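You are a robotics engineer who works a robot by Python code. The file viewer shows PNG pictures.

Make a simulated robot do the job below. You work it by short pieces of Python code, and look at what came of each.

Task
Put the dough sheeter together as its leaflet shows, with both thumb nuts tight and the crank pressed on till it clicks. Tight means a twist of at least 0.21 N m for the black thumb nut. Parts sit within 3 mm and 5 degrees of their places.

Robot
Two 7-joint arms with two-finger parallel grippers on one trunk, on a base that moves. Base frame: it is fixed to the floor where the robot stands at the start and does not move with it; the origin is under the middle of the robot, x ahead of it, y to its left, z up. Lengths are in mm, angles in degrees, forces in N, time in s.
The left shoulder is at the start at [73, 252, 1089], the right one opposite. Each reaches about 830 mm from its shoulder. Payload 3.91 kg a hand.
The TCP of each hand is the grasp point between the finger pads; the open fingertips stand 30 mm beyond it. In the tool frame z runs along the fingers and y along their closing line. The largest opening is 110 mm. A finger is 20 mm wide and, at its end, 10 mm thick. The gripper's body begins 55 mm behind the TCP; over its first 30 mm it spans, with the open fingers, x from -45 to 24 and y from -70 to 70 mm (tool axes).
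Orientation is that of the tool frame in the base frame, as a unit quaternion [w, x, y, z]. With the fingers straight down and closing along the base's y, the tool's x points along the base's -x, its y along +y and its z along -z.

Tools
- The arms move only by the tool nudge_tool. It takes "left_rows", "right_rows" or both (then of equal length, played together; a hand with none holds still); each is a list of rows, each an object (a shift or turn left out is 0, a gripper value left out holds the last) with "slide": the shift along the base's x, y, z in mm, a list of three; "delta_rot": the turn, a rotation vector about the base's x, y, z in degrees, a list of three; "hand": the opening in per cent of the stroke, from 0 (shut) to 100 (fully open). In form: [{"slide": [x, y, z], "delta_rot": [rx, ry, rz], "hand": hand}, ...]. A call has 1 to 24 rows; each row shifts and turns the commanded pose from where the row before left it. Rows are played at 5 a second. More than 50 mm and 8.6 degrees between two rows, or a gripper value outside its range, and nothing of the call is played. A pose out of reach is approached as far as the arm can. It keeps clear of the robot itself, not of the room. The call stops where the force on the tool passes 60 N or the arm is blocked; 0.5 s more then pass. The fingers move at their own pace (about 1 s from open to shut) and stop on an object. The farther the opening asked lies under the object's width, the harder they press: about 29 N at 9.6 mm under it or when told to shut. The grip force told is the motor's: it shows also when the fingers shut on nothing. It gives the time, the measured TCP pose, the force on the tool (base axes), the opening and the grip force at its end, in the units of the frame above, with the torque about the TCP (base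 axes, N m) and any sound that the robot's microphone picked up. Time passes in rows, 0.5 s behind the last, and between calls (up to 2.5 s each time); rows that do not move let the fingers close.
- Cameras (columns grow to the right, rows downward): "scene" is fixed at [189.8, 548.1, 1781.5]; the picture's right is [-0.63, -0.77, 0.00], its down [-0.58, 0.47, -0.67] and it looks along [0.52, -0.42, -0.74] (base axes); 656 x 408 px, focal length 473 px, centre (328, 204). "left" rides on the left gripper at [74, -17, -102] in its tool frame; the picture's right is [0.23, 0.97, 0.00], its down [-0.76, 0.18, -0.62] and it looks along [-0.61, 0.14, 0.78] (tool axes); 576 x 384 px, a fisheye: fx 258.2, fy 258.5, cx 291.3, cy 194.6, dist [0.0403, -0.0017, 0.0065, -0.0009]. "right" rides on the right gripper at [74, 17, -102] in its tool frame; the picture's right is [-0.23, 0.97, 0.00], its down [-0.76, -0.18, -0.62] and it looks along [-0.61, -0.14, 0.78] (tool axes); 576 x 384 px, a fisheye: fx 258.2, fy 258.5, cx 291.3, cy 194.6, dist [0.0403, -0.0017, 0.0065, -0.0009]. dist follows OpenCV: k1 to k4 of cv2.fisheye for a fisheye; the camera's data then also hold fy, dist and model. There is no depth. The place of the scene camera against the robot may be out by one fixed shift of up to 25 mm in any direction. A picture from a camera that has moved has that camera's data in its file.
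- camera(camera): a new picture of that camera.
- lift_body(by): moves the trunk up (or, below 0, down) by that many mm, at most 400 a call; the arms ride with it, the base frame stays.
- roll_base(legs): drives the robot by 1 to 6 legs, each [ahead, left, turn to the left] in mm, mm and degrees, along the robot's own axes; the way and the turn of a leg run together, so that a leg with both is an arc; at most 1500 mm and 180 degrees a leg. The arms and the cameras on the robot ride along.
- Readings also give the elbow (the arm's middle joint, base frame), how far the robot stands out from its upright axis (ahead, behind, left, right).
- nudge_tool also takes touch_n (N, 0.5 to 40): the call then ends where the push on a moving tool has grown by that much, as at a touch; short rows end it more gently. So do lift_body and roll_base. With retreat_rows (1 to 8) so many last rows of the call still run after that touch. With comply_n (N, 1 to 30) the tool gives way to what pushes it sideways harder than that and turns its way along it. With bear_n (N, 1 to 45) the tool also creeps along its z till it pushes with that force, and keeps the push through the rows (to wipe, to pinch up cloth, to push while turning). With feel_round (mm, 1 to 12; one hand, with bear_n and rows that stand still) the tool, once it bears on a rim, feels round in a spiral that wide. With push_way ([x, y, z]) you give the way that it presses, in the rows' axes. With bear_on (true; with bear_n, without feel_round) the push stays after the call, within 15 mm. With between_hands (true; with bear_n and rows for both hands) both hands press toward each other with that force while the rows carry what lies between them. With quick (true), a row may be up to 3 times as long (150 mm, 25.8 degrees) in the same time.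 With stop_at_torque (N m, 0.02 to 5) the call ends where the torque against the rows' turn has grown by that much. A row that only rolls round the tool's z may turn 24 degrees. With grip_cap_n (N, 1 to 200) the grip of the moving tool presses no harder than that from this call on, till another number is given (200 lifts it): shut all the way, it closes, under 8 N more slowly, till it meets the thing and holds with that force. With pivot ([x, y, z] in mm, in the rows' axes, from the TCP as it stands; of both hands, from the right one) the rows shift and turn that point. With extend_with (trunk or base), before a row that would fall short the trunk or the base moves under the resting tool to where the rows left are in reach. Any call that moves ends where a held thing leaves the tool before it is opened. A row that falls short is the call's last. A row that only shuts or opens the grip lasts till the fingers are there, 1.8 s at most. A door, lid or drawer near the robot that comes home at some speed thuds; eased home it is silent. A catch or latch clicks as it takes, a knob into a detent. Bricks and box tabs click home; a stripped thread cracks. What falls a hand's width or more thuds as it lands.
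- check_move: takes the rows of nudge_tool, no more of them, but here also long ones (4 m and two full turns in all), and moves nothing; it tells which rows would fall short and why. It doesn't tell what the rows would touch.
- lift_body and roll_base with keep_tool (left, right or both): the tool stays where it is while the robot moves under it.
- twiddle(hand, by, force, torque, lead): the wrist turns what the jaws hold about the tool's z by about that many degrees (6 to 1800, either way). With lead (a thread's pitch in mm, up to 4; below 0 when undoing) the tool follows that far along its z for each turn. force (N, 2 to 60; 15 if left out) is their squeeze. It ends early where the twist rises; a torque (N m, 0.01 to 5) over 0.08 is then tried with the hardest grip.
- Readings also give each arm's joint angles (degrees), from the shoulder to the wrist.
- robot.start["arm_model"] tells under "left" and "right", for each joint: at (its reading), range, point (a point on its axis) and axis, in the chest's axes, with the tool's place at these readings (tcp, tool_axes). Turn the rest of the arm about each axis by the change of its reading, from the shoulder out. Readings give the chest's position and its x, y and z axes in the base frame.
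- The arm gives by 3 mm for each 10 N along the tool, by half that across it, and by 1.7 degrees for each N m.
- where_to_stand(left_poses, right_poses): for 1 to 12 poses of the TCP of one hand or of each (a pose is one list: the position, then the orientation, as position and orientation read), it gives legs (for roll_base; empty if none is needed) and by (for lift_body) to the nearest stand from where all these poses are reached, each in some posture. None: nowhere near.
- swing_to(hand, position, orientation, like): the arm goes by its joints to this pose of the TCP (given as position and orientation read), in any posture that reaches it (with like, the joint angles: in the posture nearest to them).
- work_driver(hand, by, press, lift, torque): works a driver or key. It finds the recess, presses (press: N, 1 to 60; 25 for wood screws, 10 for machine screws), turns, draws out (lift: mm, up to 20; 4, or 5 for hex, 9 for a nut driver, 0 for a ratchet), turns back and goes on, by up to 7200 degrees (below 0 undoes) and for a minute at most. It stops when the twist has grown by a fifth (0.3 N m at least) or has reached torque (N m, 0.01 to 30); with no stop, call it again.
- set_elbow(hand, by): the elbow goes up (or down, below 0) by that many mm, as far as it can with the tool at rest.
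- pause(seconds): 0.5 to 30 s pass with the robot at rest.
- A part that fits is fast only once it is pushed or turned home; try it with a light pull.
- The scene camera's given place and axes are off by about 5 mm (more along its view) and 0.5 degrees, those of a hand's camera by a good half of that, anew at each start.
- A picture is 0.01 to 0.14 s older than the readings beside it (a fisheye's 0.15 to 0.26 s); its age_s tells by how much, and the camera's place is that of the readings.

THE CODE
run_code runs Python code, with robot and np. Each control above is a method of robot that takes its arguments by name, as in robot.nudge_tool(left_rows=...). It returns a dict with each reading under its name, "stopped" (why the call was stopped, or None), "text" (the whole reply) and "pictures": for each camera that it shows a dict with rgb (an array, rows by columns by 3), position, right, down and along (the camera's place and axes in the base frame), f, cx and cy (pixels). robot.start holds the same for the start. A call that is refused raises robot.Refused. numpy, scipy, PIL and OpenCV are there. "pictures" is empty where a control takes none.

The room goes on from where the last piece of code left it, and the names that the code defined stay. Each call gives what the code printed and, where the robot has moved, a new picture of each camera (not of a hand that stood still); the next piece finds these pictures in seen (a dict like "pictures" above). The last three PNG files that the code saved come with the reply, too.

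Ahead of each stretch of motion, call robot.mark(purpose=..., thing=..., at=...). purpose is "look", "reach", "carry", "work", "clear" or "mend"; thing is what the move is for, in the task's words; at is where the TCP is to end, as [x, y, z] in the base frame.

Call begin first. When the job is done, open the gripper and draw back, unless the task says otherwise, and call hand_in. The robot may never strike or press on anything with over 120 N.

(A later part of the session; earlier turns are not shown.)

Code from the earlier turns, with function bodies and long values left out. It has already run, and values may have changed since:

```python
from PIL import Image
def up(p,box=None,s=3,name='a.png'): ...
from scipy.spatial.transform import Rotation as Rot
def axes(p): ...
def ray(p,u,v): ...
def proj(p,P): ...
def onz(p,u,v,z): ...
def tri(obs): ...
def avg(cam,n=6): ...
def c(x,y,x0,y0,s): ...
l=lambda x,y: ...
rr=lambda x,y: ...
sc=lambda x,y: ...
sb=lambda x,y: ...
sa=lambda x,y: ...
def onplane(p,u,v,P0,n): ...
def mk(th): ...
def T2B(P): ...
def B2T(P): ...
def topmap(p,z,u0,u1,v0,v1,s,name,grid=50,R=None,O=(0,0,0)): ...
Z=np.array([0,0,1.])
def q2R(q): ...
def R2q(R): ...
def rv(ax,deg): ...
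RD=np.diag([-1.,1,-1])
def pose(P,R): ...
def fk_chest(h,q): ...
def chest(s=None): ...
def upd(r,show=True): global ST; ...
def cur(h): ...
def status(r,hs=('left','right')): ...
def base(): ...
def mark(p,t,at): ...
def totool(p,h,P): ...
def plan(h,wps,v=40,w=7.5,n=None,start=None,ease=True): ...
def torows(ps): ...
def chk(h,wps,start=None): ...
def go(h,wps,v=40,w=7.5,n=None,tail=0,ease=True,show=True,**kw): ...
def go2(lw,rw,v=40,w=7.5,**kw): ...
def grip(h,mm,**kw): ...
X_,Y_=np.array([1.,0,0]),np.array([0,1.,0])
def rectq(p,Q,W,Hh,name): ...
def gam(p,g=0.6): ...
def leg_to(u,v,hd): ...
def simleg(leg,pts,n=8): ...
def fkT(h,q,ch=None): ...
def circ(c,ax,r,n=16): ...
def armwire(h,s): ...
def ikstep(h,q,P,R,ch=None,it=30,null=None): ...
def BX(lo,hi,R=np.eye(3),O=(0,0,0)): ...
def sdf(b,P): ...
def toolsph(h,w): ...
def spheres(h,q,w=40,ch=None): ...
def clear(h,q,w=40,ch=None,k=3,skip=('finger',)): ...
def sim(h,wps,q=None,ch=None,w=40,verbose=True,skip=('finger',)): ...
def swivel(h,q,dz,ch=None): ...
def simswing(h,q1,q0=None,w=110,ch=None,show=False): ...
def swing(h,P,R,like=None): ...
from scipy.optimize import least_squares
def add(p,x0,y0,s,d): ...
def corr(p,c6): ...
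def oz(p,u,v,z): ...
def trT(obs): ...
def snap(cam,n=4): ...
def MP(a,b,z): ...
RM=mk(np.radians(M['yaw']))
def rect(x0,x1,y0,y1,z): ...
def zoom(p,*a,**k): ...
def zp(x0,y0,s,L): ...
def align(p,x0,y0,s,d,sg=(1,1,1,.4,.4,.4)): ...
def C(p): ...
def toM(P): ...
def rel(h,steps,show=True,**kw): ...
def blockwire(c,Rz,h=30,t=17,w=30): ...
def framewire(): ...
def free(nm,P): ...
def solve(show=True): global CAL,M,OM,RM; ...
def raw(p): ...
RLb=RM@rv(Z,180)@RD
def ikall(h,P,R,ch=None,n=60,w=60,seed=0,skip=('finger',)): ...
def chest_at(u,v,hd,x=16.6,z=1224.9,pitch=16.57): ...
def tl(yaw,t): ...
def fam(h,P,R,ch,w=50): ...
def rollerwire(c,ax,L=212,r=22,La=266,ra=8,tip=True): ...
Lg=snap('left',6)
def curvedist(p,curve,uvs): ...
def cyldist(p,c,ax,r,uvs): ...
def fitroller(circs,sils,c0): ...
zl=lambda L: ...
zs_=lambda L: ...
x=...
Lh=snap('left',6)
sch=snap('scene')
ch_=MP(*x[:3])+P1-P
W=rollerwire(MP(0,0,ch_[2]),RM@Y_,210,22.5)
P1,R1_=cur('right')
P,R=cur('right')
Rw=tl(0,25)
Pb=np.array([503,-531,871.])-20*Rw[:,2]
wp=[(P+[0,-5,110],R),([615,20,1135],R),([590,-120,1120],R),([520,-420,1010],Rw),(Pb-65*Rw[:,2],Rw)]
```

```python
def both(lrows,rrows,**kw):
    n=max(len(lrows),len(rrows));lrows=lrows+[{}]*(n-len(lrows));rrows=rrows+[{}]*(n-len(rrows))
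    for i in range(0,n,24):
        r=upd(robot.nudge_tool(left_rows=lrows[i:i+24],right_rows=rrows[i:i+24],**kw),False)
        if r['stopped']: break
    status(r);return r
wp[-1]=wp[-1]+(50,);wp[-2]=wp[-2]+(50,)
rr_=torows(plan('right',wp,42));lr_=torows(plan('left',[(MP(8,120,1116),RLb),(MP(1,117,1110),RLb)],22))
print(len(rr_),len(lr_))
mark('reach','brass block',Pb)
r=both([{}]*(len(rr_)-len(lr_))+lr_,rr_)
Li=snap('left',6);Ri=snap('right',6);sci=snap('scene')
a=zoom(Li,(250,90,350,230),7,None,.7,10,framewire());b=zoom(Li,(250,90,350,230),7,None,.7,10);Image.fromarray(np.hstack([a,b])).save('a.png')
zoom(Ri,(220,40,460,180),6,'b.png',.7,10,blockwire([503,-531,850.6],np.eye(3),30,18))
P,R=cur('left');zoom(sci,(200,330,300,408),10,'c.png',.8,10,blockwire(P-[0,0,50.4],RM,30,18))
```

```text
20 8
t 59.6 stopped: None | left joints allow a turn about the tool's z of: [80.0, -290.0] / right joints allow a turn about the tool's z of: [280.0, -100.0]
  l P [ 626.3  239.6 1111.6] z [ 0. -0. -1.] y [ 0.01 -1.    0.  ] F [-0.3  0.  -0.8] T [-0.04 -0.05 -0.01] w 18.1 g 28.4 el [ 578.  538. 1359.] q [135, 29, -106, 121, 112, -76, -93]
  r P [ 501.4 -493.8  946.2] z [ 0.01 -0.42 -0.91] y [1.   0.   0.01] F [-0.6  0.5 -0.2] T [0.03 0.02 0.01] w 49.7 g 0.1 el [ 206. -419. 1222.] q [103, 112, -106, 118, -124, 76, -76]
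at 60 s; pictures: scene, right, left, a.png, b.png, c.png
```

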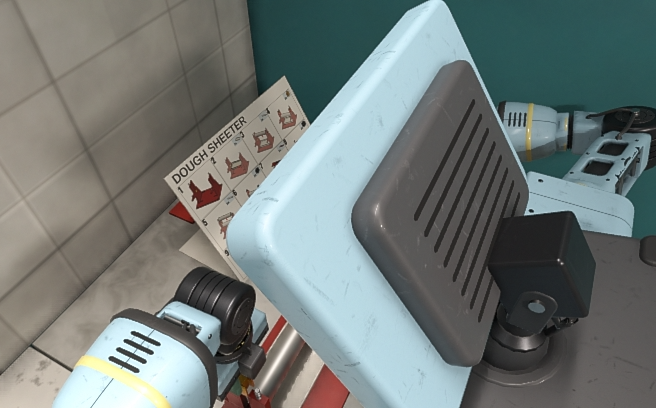

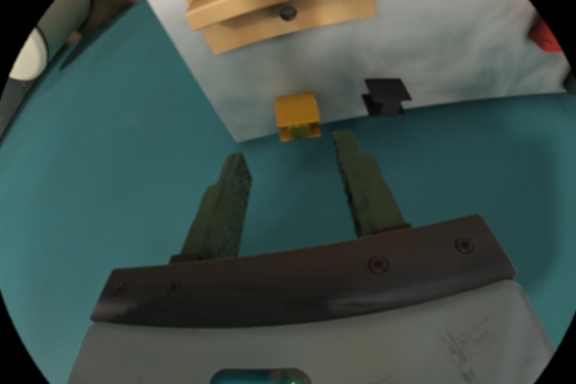

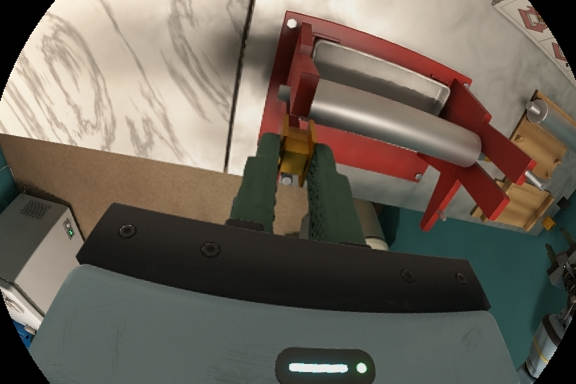

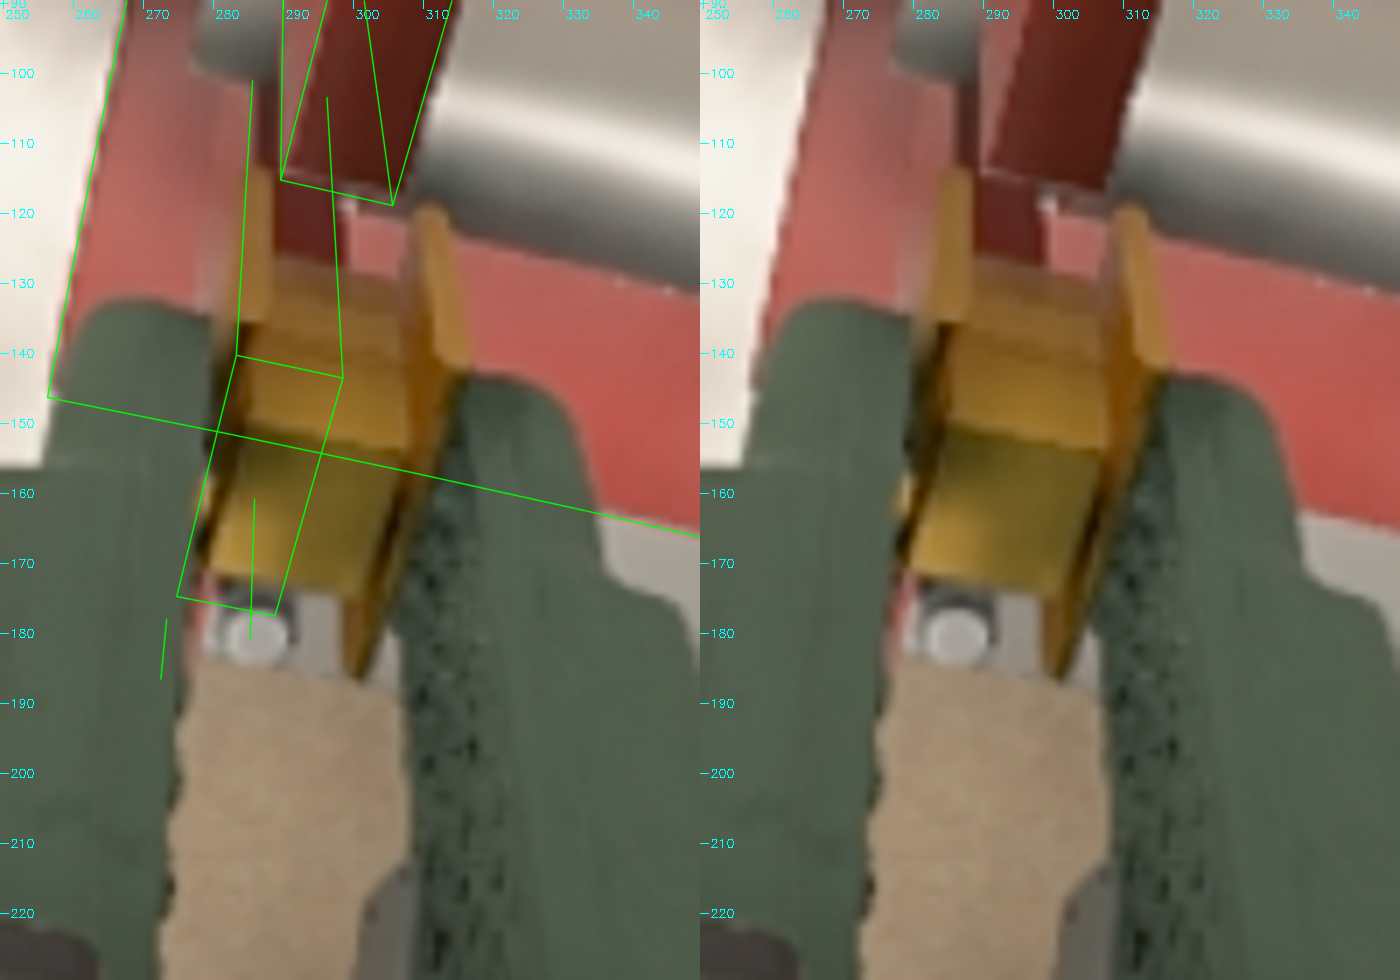

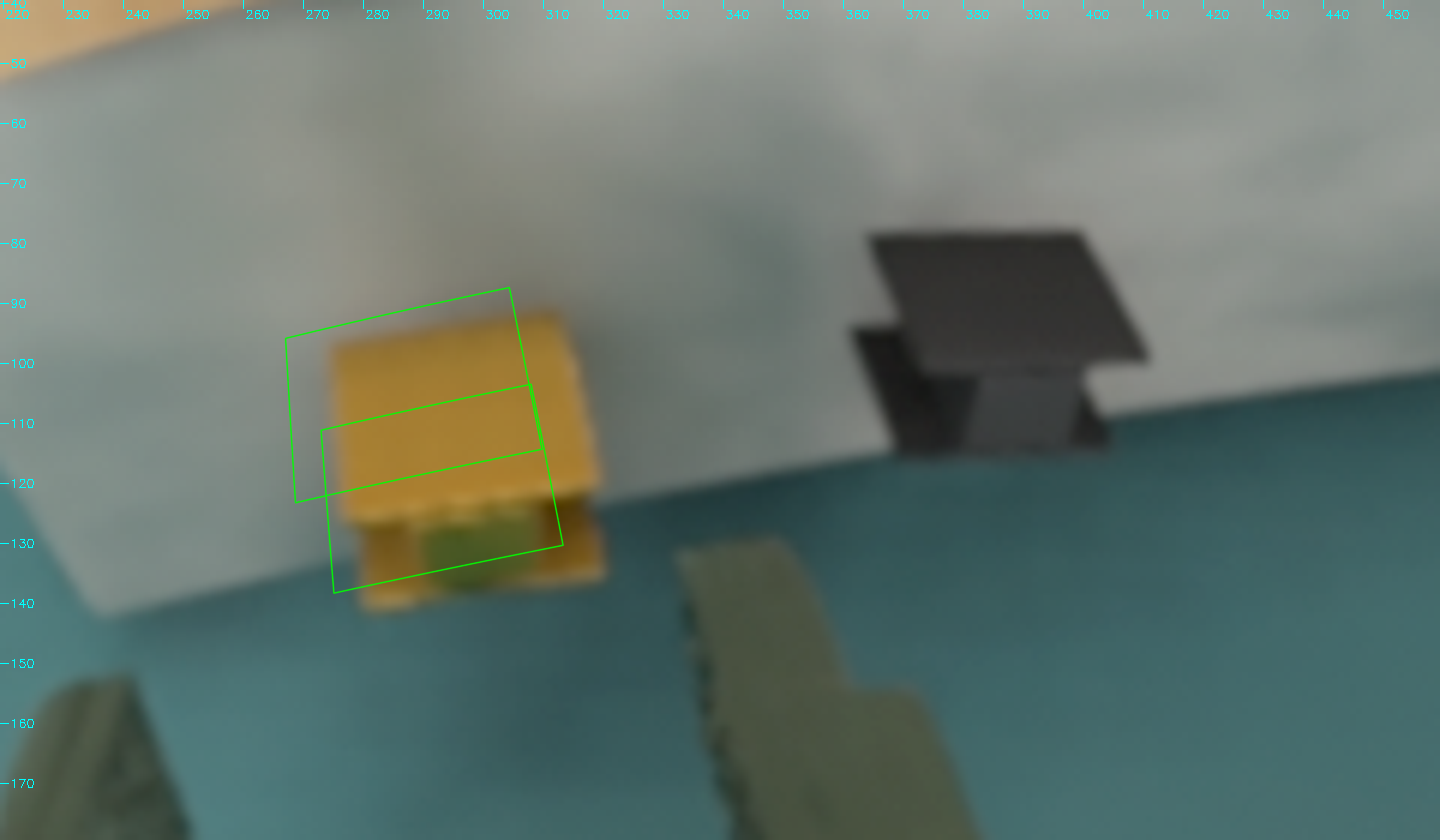

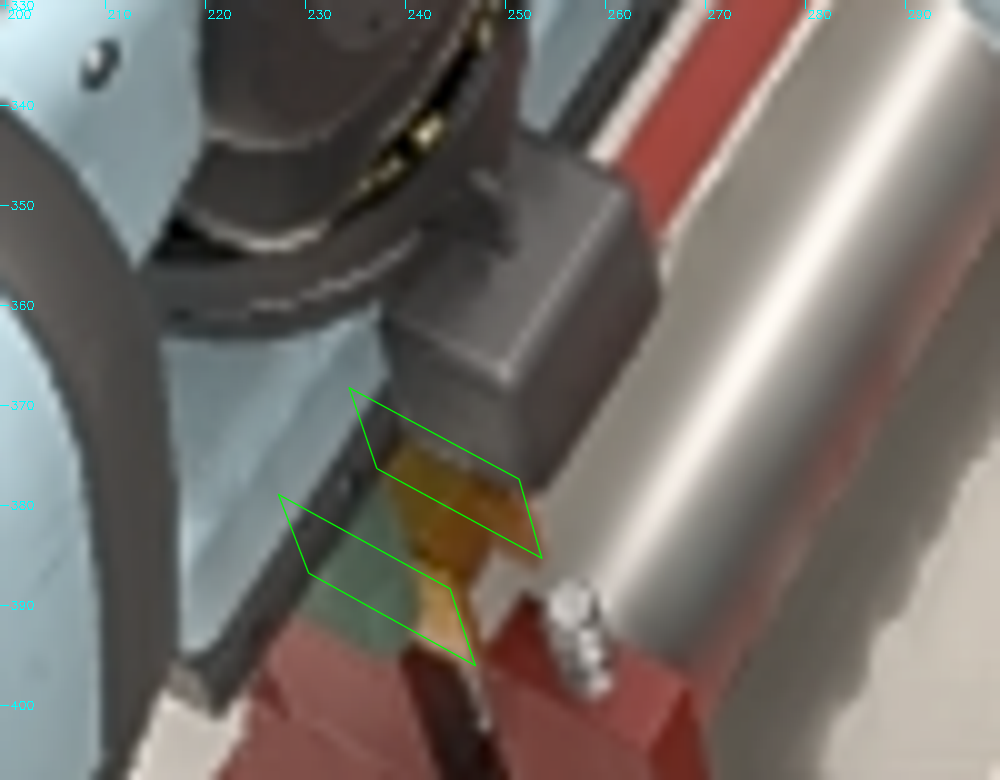

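```python
def fitpose(p,x0,y0,s,d,P0,R0_,sg):
    X=np.array(list(d.keys()),float);uv=np.array(zp(x0,y0,s,d.values()));cp=C(p);sg=np.array(sg,float)
    def f(x): return np.r_[((proj(cp,T2B(P0+x[:3]+X@(Rot.from_rotvec(np.radians(x[3:])).as_matrix()@R0_).T))-uv)/.6).ravel(),x/sg]
    s_=least_squares(f,np.zeros(6));x=s_.x;print('fit',(P0+x[:3]).round(1),'rot',x[3:].round(1),'rms',round(np.sqrt((s_.fun[:-6]**2).mean())*.6,2))
    return P0+x[:3],Rot.from_rotvec(np.radians(x[3:])).as_matrix()@R0_
FLAT=[20,20,.3,.01,.01,30]
P,R=cur('left')
Bp,BR=fitpose(Li,230,90,7,{(15,9,0):(379,168),(15,-9,0):(585,208),(15,9,30):(368,320),(15,-9,30):(617,365),(-15,-9,30):(507,682)},P-[0,0,50.4],RM,[3,3,.5,.5,.5,1])
Sp,SR=fitpose(Li,250,90,7,{(9.7,6,0):(282,166),(9.7,-6,0):(405,194),(-25.8,0,26):(256,636)},MP(0,117,1047.7),RM,[5,5,.5,.01,.01,.5])
print(Sp-Bp)
B1,B1R=fitpose(Ri,220,40,6,{(-15,9,0):(328,343),(15,9,0):(562,310),(-15,9,30):(342,521),(15,9,30):(602,486),(-15,-9,30):(360,612),(15,-9,30):(607,580)},np.array([503,-531,850.6]),np.eye(3),FLAT)
for hh in (22,24,26,28):
  K2,K2R=fitpose(Ri,220,40,6,{(-15,9,0):(865,234),(15,9,0):(1083,231),(-15,9,hh):(921,371),(15,9,hh):(1152,362),(-15,-9,hh):(897,462),(15,-9,hh):(1113,452),(-15,-9,0):(847,328)},np.array([577,-531,850.6]),np.eye(3),FLAT)
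print([oz(Ri,*uv,850.6) for uv in zp(220,40,6,[(100,617),(700,490),(1300,390)])])
```

```text
fit [ 625.5  239.1 1061.7] rot [ 0.1 -0.5  0.5] rms 0.61
fit [ 626.6  237.7 1047.9] rot [ 0. -0.  0.] rms 0.37
[  1.1   -1.4  -13.75]
fit [ 507.6 -536.3  851. ] rot [ 0. -0. -6.] rms 1.15
fit [ 580.  -536.8  851. ] rot [ 0.  -0.  -8.6] rms 1.6
fit [ 579.6 -535.8  850.9] rot [ 0.  -0.  -8.5] rms 1.01
fit [ 579.2 -534.8  850.7] rot [ 0.  -0.  -8.4] rms 0.69
fit [ 578.8 -533.8  850.4] rot [-0.  -0.  -8.2] rms 0.99
[array([ 443.59, -568.38,  850.6 ]), array([ 539.83, -568.84,  850.6 ]), array([ 638.99, -567.36,  850.6 ])]
at 60 s; pictures: none, as the robot has not moved
```

```python
mark('carry','brass block',MP(0,117,1022))
r=rel('left',[(.6,-.8,-3,None,(0,0,-.2)),(.5,-.6,-3,None,(0,0,-.2))]+[(0,0,-3)]*4+[(0,0,-5)]*13+[(0,0,-2.5)]*5,touch_n=6)
print(cur('left')[0]-P+Bp)
```

```text
t 64.7 stopped: stopped in row 23 (left hand): the force on the tool changed by as much as was asked; the commanded pose now lies on the row's line, as far along as the tool got | left joints allow a turn about the tool's z of: [80.0, -280.0] / stopped in row 23 (left hand): the force on the tool changed by as much as was asked; the commanded pose now lies on the row's line, as far along as the tool got
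  l P [ 626.6  236.4 1024.2] z [-0.  0. -1.] y [ 0. -1. -0.] F [-2.3 -1.1  0.1] T [-0.05  0.06  0.03] w 18.1 g 28.8 el [ 603.  528. 1321.] q [128, 26, -113, 122, 100, -69, -89]
[625.84 235.94 974.27]
at 65 s; pictures: scene, left
```

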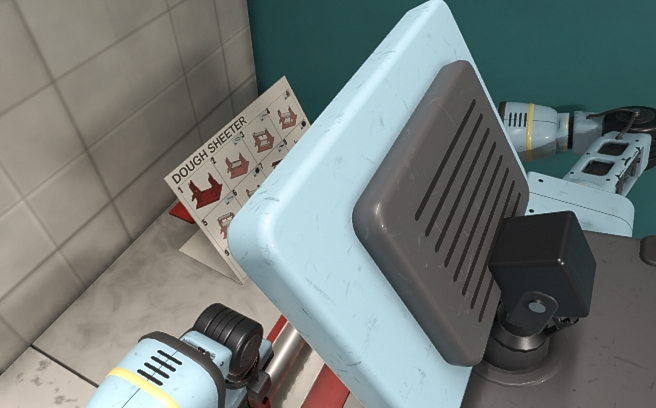

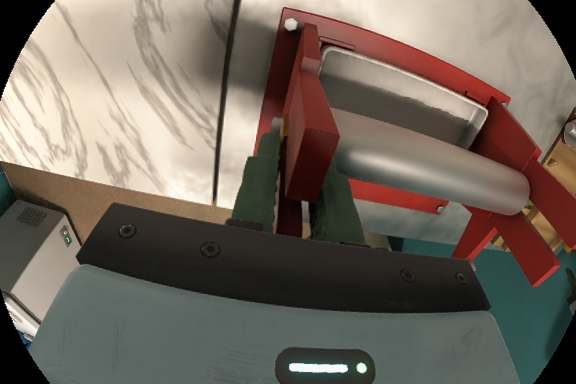

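```python
PARK=np.array([690,350,1130.])
mark('clear','brass block',PARK)
r=grip('left',32)
P,R=cur('left')
Rw=tl(-6,25);Pb=B1+[0,0,20]-20*Rw[:,2];print(Pb)
lr_=torows(plan('left',[(P+[0,0,70],R),(P+[15,20,100],R),(PARK,RLb)],30))
r=upd(robot.nudge_tool(left_rows=lr_))
mark('reach','brass block',Pb)
r=go('right',[(Pb-35*Rw[:,2],Rw),(Pb,Rw)],v=16)
Rj=snap('right');Lj=snap('left')
zoom(Rj,(230,70,400,200),7,'b.png',.7,10,blockwire(B1,B1R,30,18))
zoom(Lj,(340,100,576,290),6,'a.png',.8,10,blockwire(MP(0,117,972.5),RM,30,18)+rollerwire(MP(0,0,964.5),RM@Y_,210,22.5))
```

```text
t 65.2 stopped: None | left joints allow a turn about the tool's z of: [80.0, -280.0]
  l P [ 629.3  238.  1023.4] z [-0.  0. -1.] y [ 0. -1. -0.] F [ 0.5 -0.2 -0.1] T [ 0.03 -0.    0.03] w 32.0 g 0.1 el [ 603.  528. 1321.] q [128, 26, -113, 122, 100, -69, -90]
[ 508.46 -527.88  889.17]
t 67.5 stopped: None | left joints allow a turn about the tool's z of: [60.0, -300.0]
  l P [ 689.1  349.3 1129.6] z [ 0.  0. -1.] y [ 0. -1. -0.] F [-0.6 -0.5  0.6] T [-0.03  0.    0.  ] w 32.0 g 0.0 el [ 537.  617. 1339.] q [136, 44, -108, 114, 110, -85, -114]
  r P [ 501.1 -493.8  946.1] z [ 0.   -0.42 -0.91] y [1. 0. 0.] F [-0.5  0.3  0.1] T [-0.04  0.02  0.01] w 49.7 g 0.0 el [ 207. -417. 1220.] q [102, 112, -106, 118, -124, 76, -76]
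t 68.9 stopped: None | right joints allow a turn about the tool's z of: [270.0, -100.0]
  r P [ 508.2 -528.4  890.1] z [-0.04 -0.42 -0.91] y [ 0.99 -0.1   0.  ] F [-0.2 -0.5  0.2] T [0.   0.01 0.01] w 49.7 g 0.0 el [ 248. -427. 1217.] q [99, 104, -113, 105, -124, 67, -70]
at 69 s; pictures: scene, right, left, b.png, a.png
```

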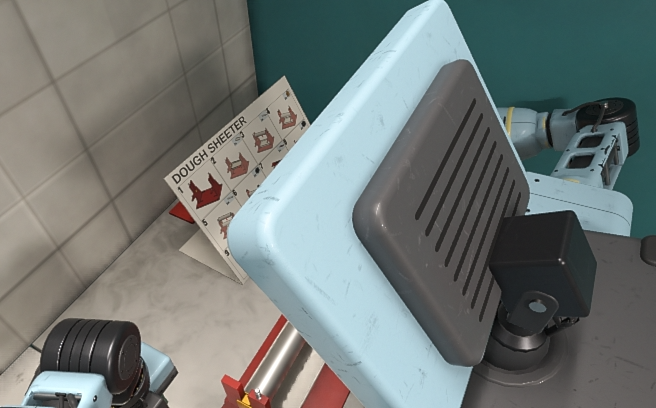

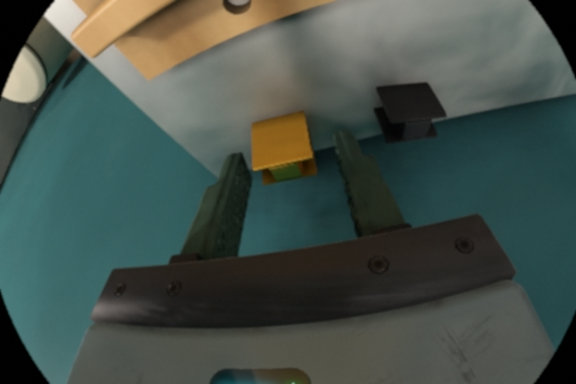

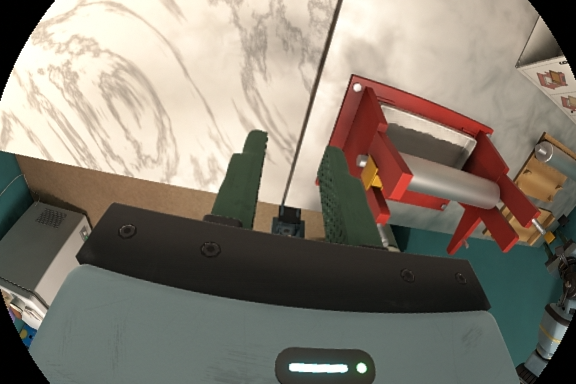

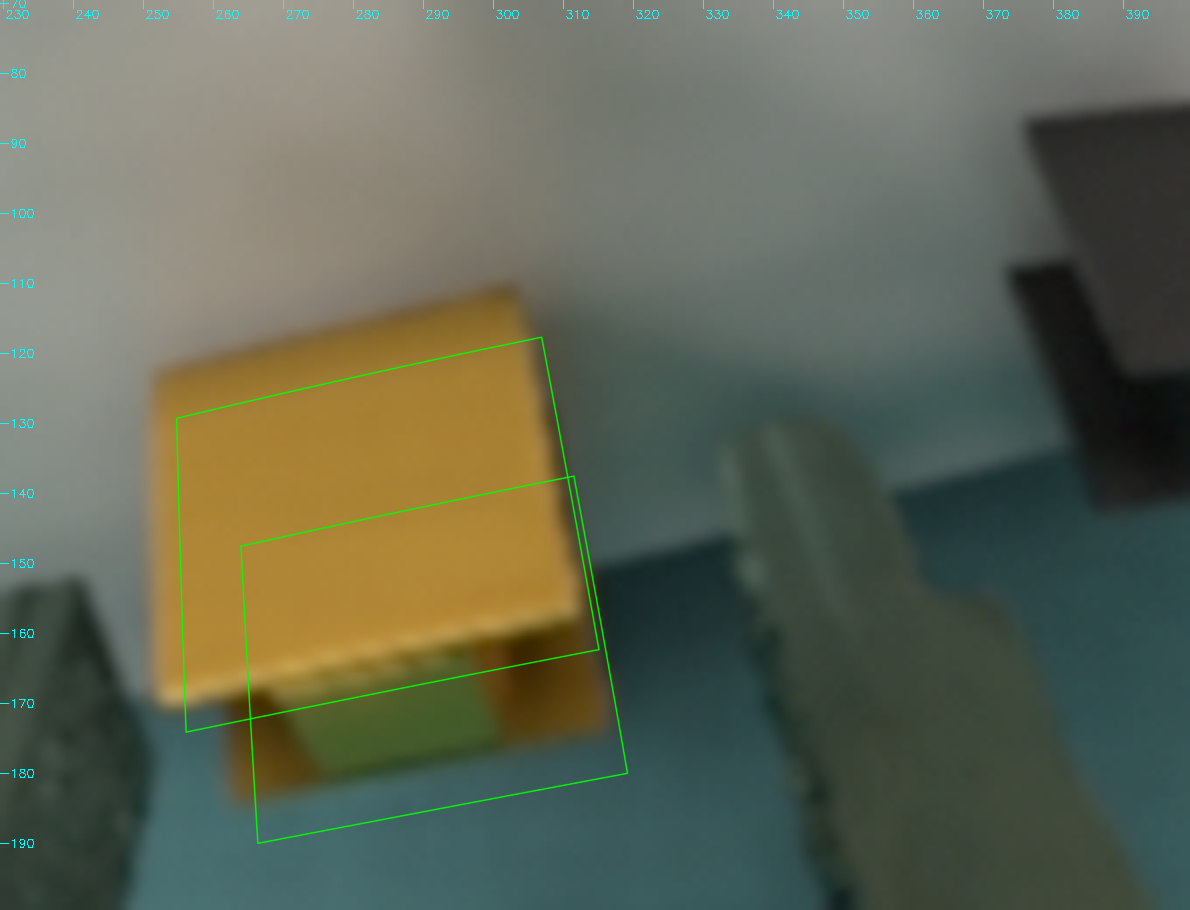

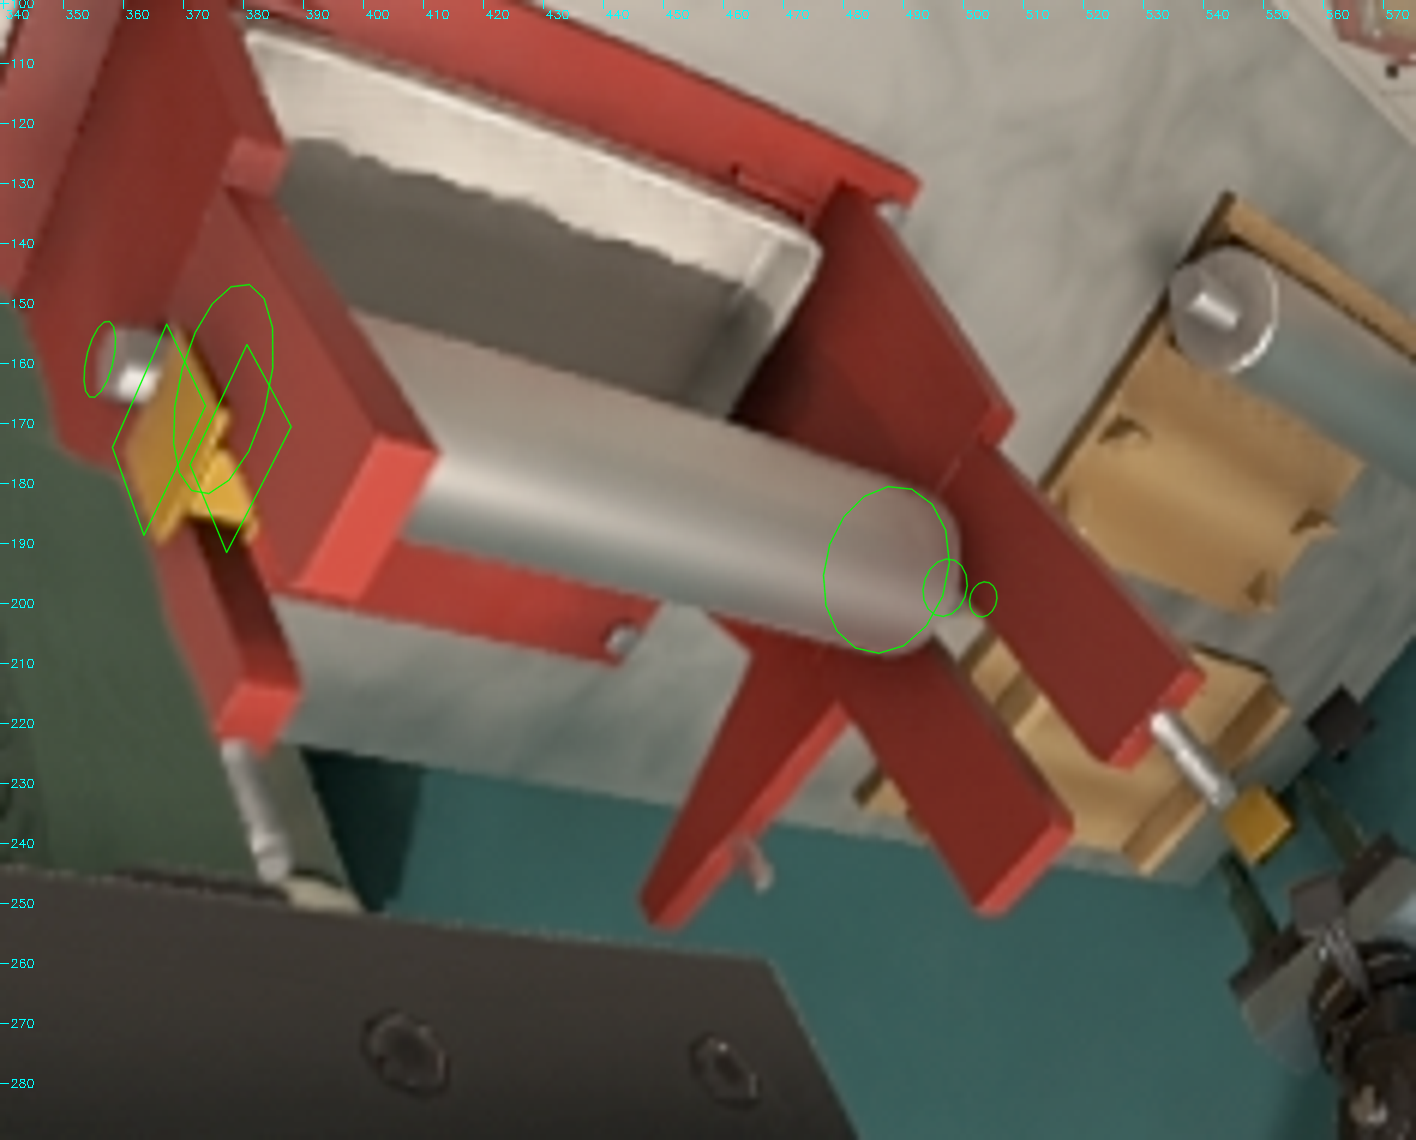

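```python
B1b,B1R=fitpose(Rj,230,70,7,{(-15,9,0):(150,373),(15,9,0):(516,284),(-15,9,30):(158,709),(15,9,30):(583,614),(-15,-9,30):(231,806),(15,-9,30):(611,727)},B1,B1R,[20,20,2,.01,.01,30])
d=B1b-B1
r=rel('right',[(d[0],d[1],0,40),(0,0,0,40)],show=False)
r=grip('right',0)
P,R=cur('right');inh=(B1b-P)@R;print('in hand',inh)
Rs=tl(0,25);Bs=np.array([525,-345,857.]);Ps=Bs-Rs@inh;print(Ps)
mark('carry','brass block',Ps)
r=go('right',[(P+[0,12,45],R),(Ps+[0,-25,42],Rs),(Ps+[0,0,10],Rs)],v=28)
Rk=snap('right');P,R=cur('right')
zoom(Rk,(200,60,400,200),6,'b.png',.7,10,blockwire(P+R@inh,np.eye(3),30,18))
q=sim('right',[(Ps,Rs),(Ps+[0,10,35],Rs),(Bs+[0,0,75],RD),(Bs+[0,0,50],RD),([580,-150,1110],RD),(MP(0,-117,1112),RD),(MP(0,-117,1022),RD)],w=40)
print();q=sim('right',[(Ps,Rs),(Ps+[0,10,35],Rs),(Bs+[0,0,75],RLb),(Bs+[0,0,50],RLb),([580,-150,1110],RLb),(MP(0,-117,1112),RLb),(MP(0,-117,1022),RLb)],w=40)
```

```text
fit [ 507.6 -531.   850.9] rot [0. 0. 1.] rms 0.97
t 70.1 stopped: None | right joints allow a turn about the tool's z of: [270.0, -100.0]
  r P [ 508.3 -521.8  891.8] z [-0.04 -0.42 -0.91] y [ 0.99 -0.1   0.  ] F [0.5 0.2 0.1] T [-0.01  0.01  0.01] w 29.5 g 29.1 el [ 248. -427. 1217.] q [99, 104, -113, 106, -124, 67, -69]
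in hand [ 8.88  0.15 41.02]
[ 524.85 -335.71  897.93]
t 72.5 stopped: None | right joints allow a turn about the tool's z of: [210.0, -130.0]
  r P [ 525.1 -336.6  905.3] z [-0.   -0.42 -0.91] y [ 1.   -0.01 -0.  ] F [ 0.7 -0.2 -1.3] T [-0.03  0.    0.05] w 29.7 g 28.8 el [ 308. -434. 1206.] q [96, 94, -111, 134, -130, 86, -41]
r [525.0, -336.0, 898.0] q [95, 93, -112, 134, -131, 85, -40] err 0.1 el [311.0, -432.0, 1206.0] path (40, 'body', 'rollers') end [(40, 'body', 'rollers'), (63, 'elbow', 'side')]
r [525.0, -326.0, 933.0] q [98, 95, -108, 138, -127, 90, -42] err 0.2 el [303.0, -432.0, 1210.0] path (47, 'body', 'rollers') end [(63, 'elbow', 'side'), (72, 'body', 'rollers')]
r [525.0, -345.0, 932.0] q [96, 105, -101, 126, -100, 72, -158] err 0.2 el [245.0, -427.0, 1224.0] path (63, 'elbow', 'side') end [(69, 'elbow', 'side'), (90, 'box', 'rollers')]
r [525.0, -345.0, 907.0] q [95, 104, -104, 124, -103, 67, -157] err 0.2 el [255.0, -429.0, 1222.0] path (67, 'elbow', 'side') end [(67, 'elbow', 'side'), (68, 'box', 'rollers')]
r [580.0, -150.0, 1110.0] q [115, 74, -81, 137, -76, 100, -115] err 0.0 el [424.0, -410.0, 1241.0] path (63, 'elbow', 'side') end [(86, 'elbow', 'side'), (138, 'body', 'studR')]
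r [627.0, 4.0, 1112.0] q [115, 42, -84, 125, -78, 96, -95] err 0.0 el [571.0, -297.0, 1263.0] path (91, 'elbow', 'side') end [(92, 'body', 'studR'), (118, 'body', 'cheekR')]
r [627.0, 4.0, 1022.0] q [106, 42, -91, 128, -91, 89, -95] err 0.0 el [572.0, -299.0, 1217.0] path (2, 'body', 'studR') end [(2, 'body', 'studR'), (28, 'body', 'cheekR')]

r [525.0, -336.0, 898.0] q [95, 93, -112, 134, -131, 85, -40] err 0.1 el [311.0, -432.0, 1206.0] path (40, 'body', 'rollers') end [(40, 'body', 'rollers'), (63, 'elbow', 'side')]
r [525.0, -326.0, 933.0] q [98, 95, -108, 138, -127, 90, -42] err 0.2 el [303.0, -432.0, 1210.0] path (47, 'body', 'rollers') end [(63, 'elbow', 'side'), (72, 'body', 'rollers')]
r [525.0, -345.0, 932.0] q [106, 106, -109, 126, -101, 74, 21] err 0.1 el [240.0, -426.0, 1210.0] path (63, 'elbow', 'side') end [(70, 'elbow', 'side'), (100, 'body', 'rollers')]
r [525.0, -345.0, 907.0] q [104, 104, -112, 124, -104, 70, 22] err 0.2 el [250.0, -427.0, 1210.0] path (68, 'elbow', 'side') end [(68, 'elbow', 'side'), (80, 'body', 'rollers')]
r [580.0, -150.0, 1110.0] q [123, 74, -90, 137, -75, 97, 64] err 0.0 el [420.0, -410.0, 1254.0] path (63, 'elbow', 'side') end [(85, 'elbow', 'side'), (139, 'body', 'studR')]
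r [627.0, 4.0, 1112.0] q [122, 42, -91, 125, -75, 91, 83] err 0.0 el [564.0, -298.0, 1290.0] path (91, 'elbow', 'side') end [(92, 'body', 'studR'), (118, 'body', 'cheekR')]
r [627.0, 4.0, 1022.0] q [113, 42, -98, 128, -89, 84, 85] err 0.0 el [572.0, -298.0, 1245.0] path (2, 'body', 'studR') end [(2, 'body', 'studR'), (28, 'body', 'cheekR')]
at 72 s; pictures: scene, right, b.png
```

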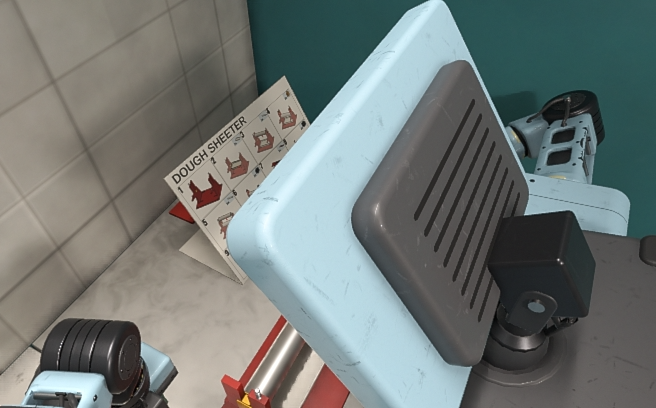

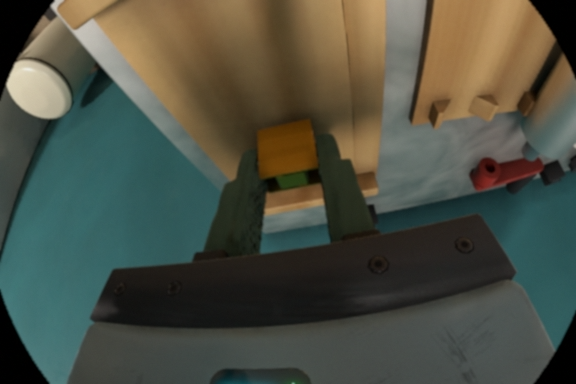

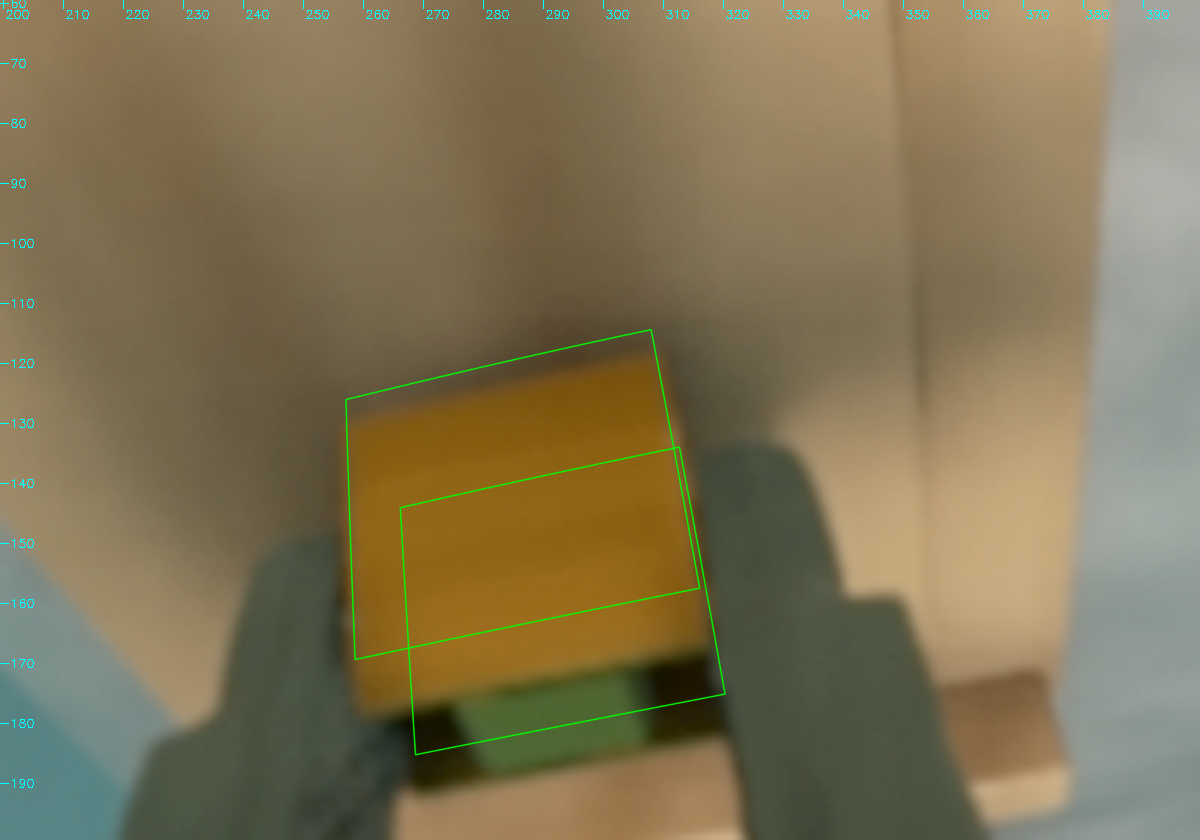

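```python
Bh,BhR=fitpose(Rk,200,60,6,{(-15,9,0):(345,423),(15,9,0):(662,352),(-15,9,30):(357,718),(15,9,30):(713,647),(-15,-9,30):(414,798),(15,-9,30):(728,738)},P+R@inh,np.eye(3),[5,5,5,10,1,3])
inh=(Bh-P)@R
r=rel('right',[(0,0,-3)]*2+[(0,0,-2)]*6,touch_n=4)
P,R=cur('right');Bs=P+R@inh;print(Bs)
if r['stopped']:
    r=rel('right',[(0,0,-.7,50),(0,0,0,50),(0,0,0,50)],show=False)
    mark('reach','brass block',Bs+[0,0,50])
    r=go('right',[(P+[0,8,38],rv(X_,5)@R,50),(Bs+[0,0,82],RLb,40)],v=25,w=8.2)
    Rl_=snap('right',6)
    zoom(Rl_,(230,60,350,180),8,'b.png',.7,10,blockwire(Bs,np.eye(3),30,18))
```

```text
fit [ 525.6 -342.5  870.3] rot [ 4.5 -0.5 -0.8] rms 0.47
t 73.7 stopped: stopped in row 4 (right hand): the force on the tool changed by as much as was asked; the commanded pose now lies on the row's line, as far along as the tool got | right joints allow a turn about the tool's z of: [210.0, -130.0] / stopped in row 4 (right hand): the force on the tool changed by as much as was asked; the commanded pose now lies on the row's line, as far along as the tool got
  r P [ 524.7 -337.1  901.6] z [-0.   -0.42 -0.91] y [ 1.   -0.01  0.  ] F [-0.5  0.   0.4] T [-0.04 -0.01 -0.01] w 29.7 g 29.1 el [ 309. -433. 1211.] q [95, 94, -112, 134, -131, 85, -40]
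[ 525.29 -342.82  866.58]
t 78.0 stopped: None | right joints allow a turn about the tool's z of: [150.0, -190.0]
  r P [ 523.9 -344.1  948.6] z [ 0.   -0.01 -1.  ] y [ 0.01 -1.    0.01] F [-0.5  0.  -0.3] T [ 0.03 -0.03 -0.02] w 39.3 g 0.0 el [ 237. -426. 1211.] q [106, 107, -105, 128, -100, 77, 21]
at 78 s; pictures: scene, right, b.png
```

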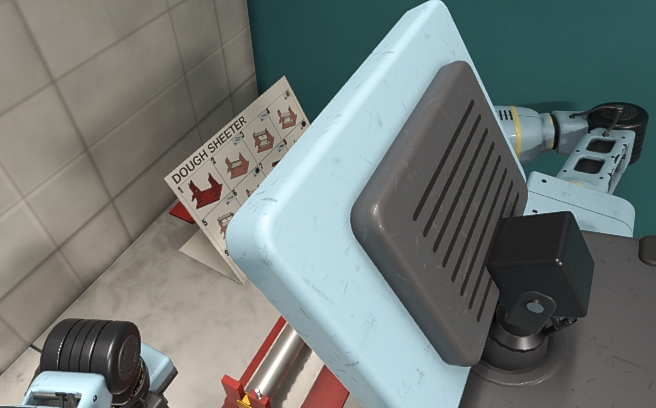

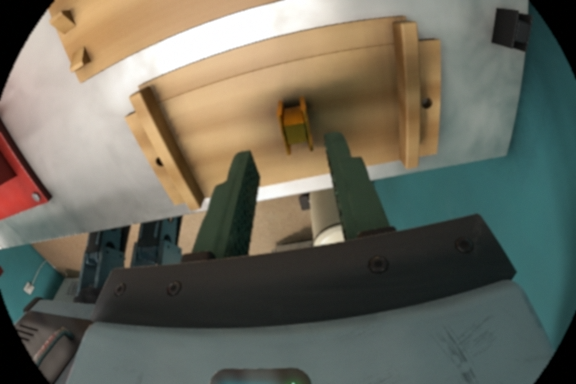

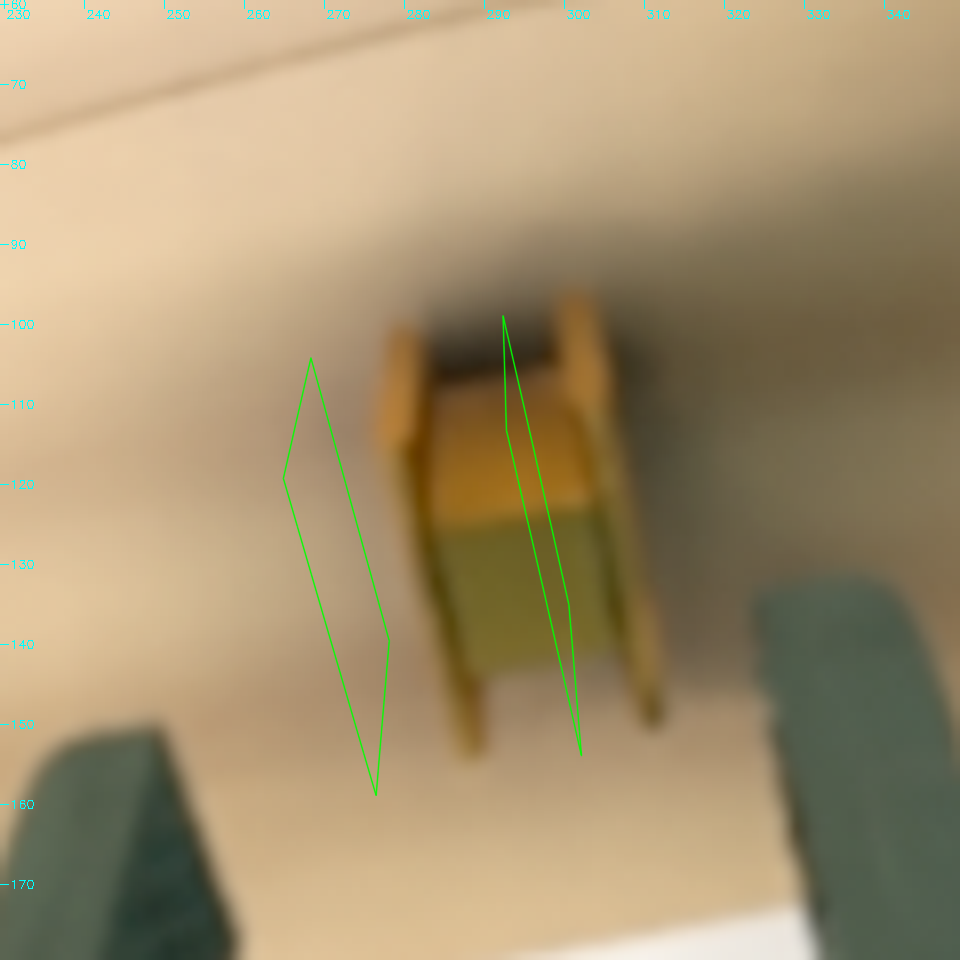

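```python
dd={(15,9,0):(390,325),(15,-9,0):(594,290),(15,9,30):(377,446),(15,-9,30):(613,398),(-15,9,30):(458,760),(-15,-9,30):(668,728)}
for z in (859,866): Bq,BqR=fitpose(Rl_,230,60,8,dd,np.r_[Bs[:2],z],np.eye(3),FLAT)
Bq,BqR=fitpose(Rl_,230,60,8,dd,np.r_[Bs[:2],860],np.eye(3),[20,20,3,.01,.01,30])
Bq,BqR=fitpose(Rl_,230,60,8,dd,np.r_[Bs[:2],860],np.eye(3),FLAT)
Rq=BqR@rv(Z,180)@RD
r=go('right',[(Bq+[0,0,68],Rq,34),(Bq+[0,0,48.5],Rq,34)],v=13)
Rm=snap('right',6)
zoom(Rm,(230,80,350,200),8,'b.png',.7,10,blockwire(Bq,BqR,30,18))
```

```text
fit [ 523.4 -350.3  859.2] rot [ 0.  -0.  -1.2] rms 0.89
fit [ 526.1 -350.7  866. ] rot [ 0.  -0.  -1.2] rms 0.43
fit [ 525.7 -350.7  865. ] rot [ 0.  -0.  -1.2] rms 0.45
fit [ 523.8 -350.3  860.2] rot [ 0.  -0.  -1.2] rms 0.8
t 79.4 stopped: None | right joints allow a turn about the tool's z of: [150.0, -190.0]
  r P [ 524.6 -349.3  909.6] z [ 0.  0. -1.] y [-0.03 -1.   -0.  ] F [0.2 0.8 0.5] T [-0.02  0.04 -0.03] w 33.6 g 0.0 el [ 248. -427. 1216.] q [102, 105, -110, 124, -103, 70, 23]
at 79 s; pictures: scene, right, b.png
```

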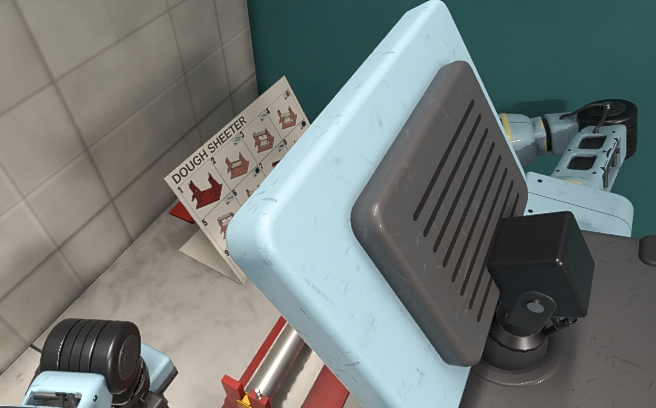

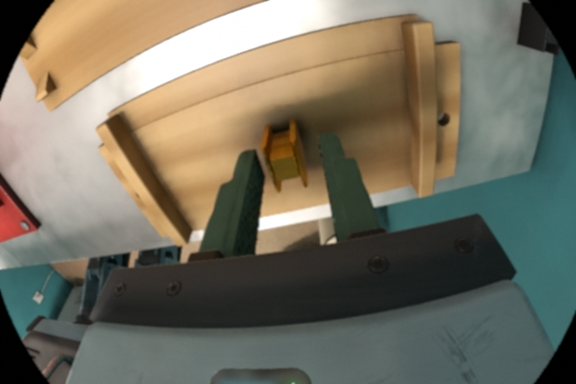

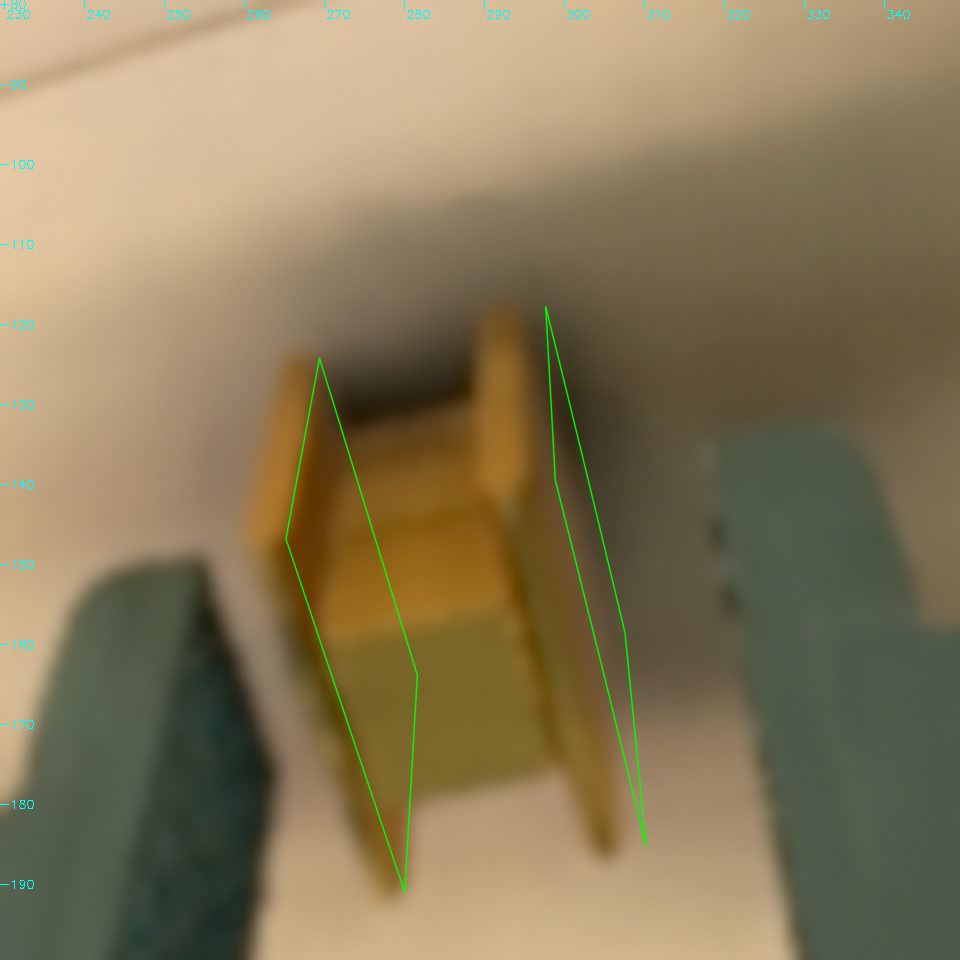

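```python
r=rel('right',[(-.5,2.3,0,27),(0,0,0,27)],show=False)
r=grip('right',0)
P,R=cur('right');hb=P[2]-860
mark('carry','brass block',MP(0,-117,1022))
r=go('right',[(P+[0,10,50],R),([585,-120,1105],RLb),(MP(-8,-128,1122),RLb),(MP(1,-122,1111),RLb)],v=38)
Rn=snap('right',6);Ln=snap('left',6)
P,R=cur('right');W=framewire()+blockwire(P-[0,0,hb],RM,30,18)
a=zoom(Rn,(240,60,340,210),7,None,.7,10,W);b=zoom(Rn,(240,60,340,210),7,None,.7,10);Image.fromarray(np.hstack([b,a])).save('a.png')
a=zoom(Ln,(485,195,565,275),9,None,.7,10,W);b=zoom(Ln,(485,195,565,275),9,None,.7,10);Image.fromarray(np.hstack([b,a])).save('b.png')
```

```text
t 80.7 stopped: None | right joints allow a turn about the tool's z of: [150.0, -190.0]
  r P [ 524.1 -347.5  908.6] z [ 0.  0. -1.] y [-0.03 -1.   -0.  ] F [0.5 0.4 0.5] T [ 0.01 -0.03 -0.01] w 18.2 g 28.9 el [ 248. -427. 1216.] q [102, 105, -110, 125, -104, 70, 24]
t 83.8 stopped: None | right joints allow a turn about the tool's z of: [90.0, -250.0]
  r P [ 627.6   -0.4 1110. ] z [-0.01 -0.   -1.  ] y [ 0.01 -1.    0.  ] F [ 0.1  0.1 -0.1] T [-0.01  0.01  0.05] w 18.0 g 29.4 el [ 564. -298. 1283.] q [120, 42, -90, 125, -76, 92, 83]
at 84 s; pictures: scene, right, a.png, b.png
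```

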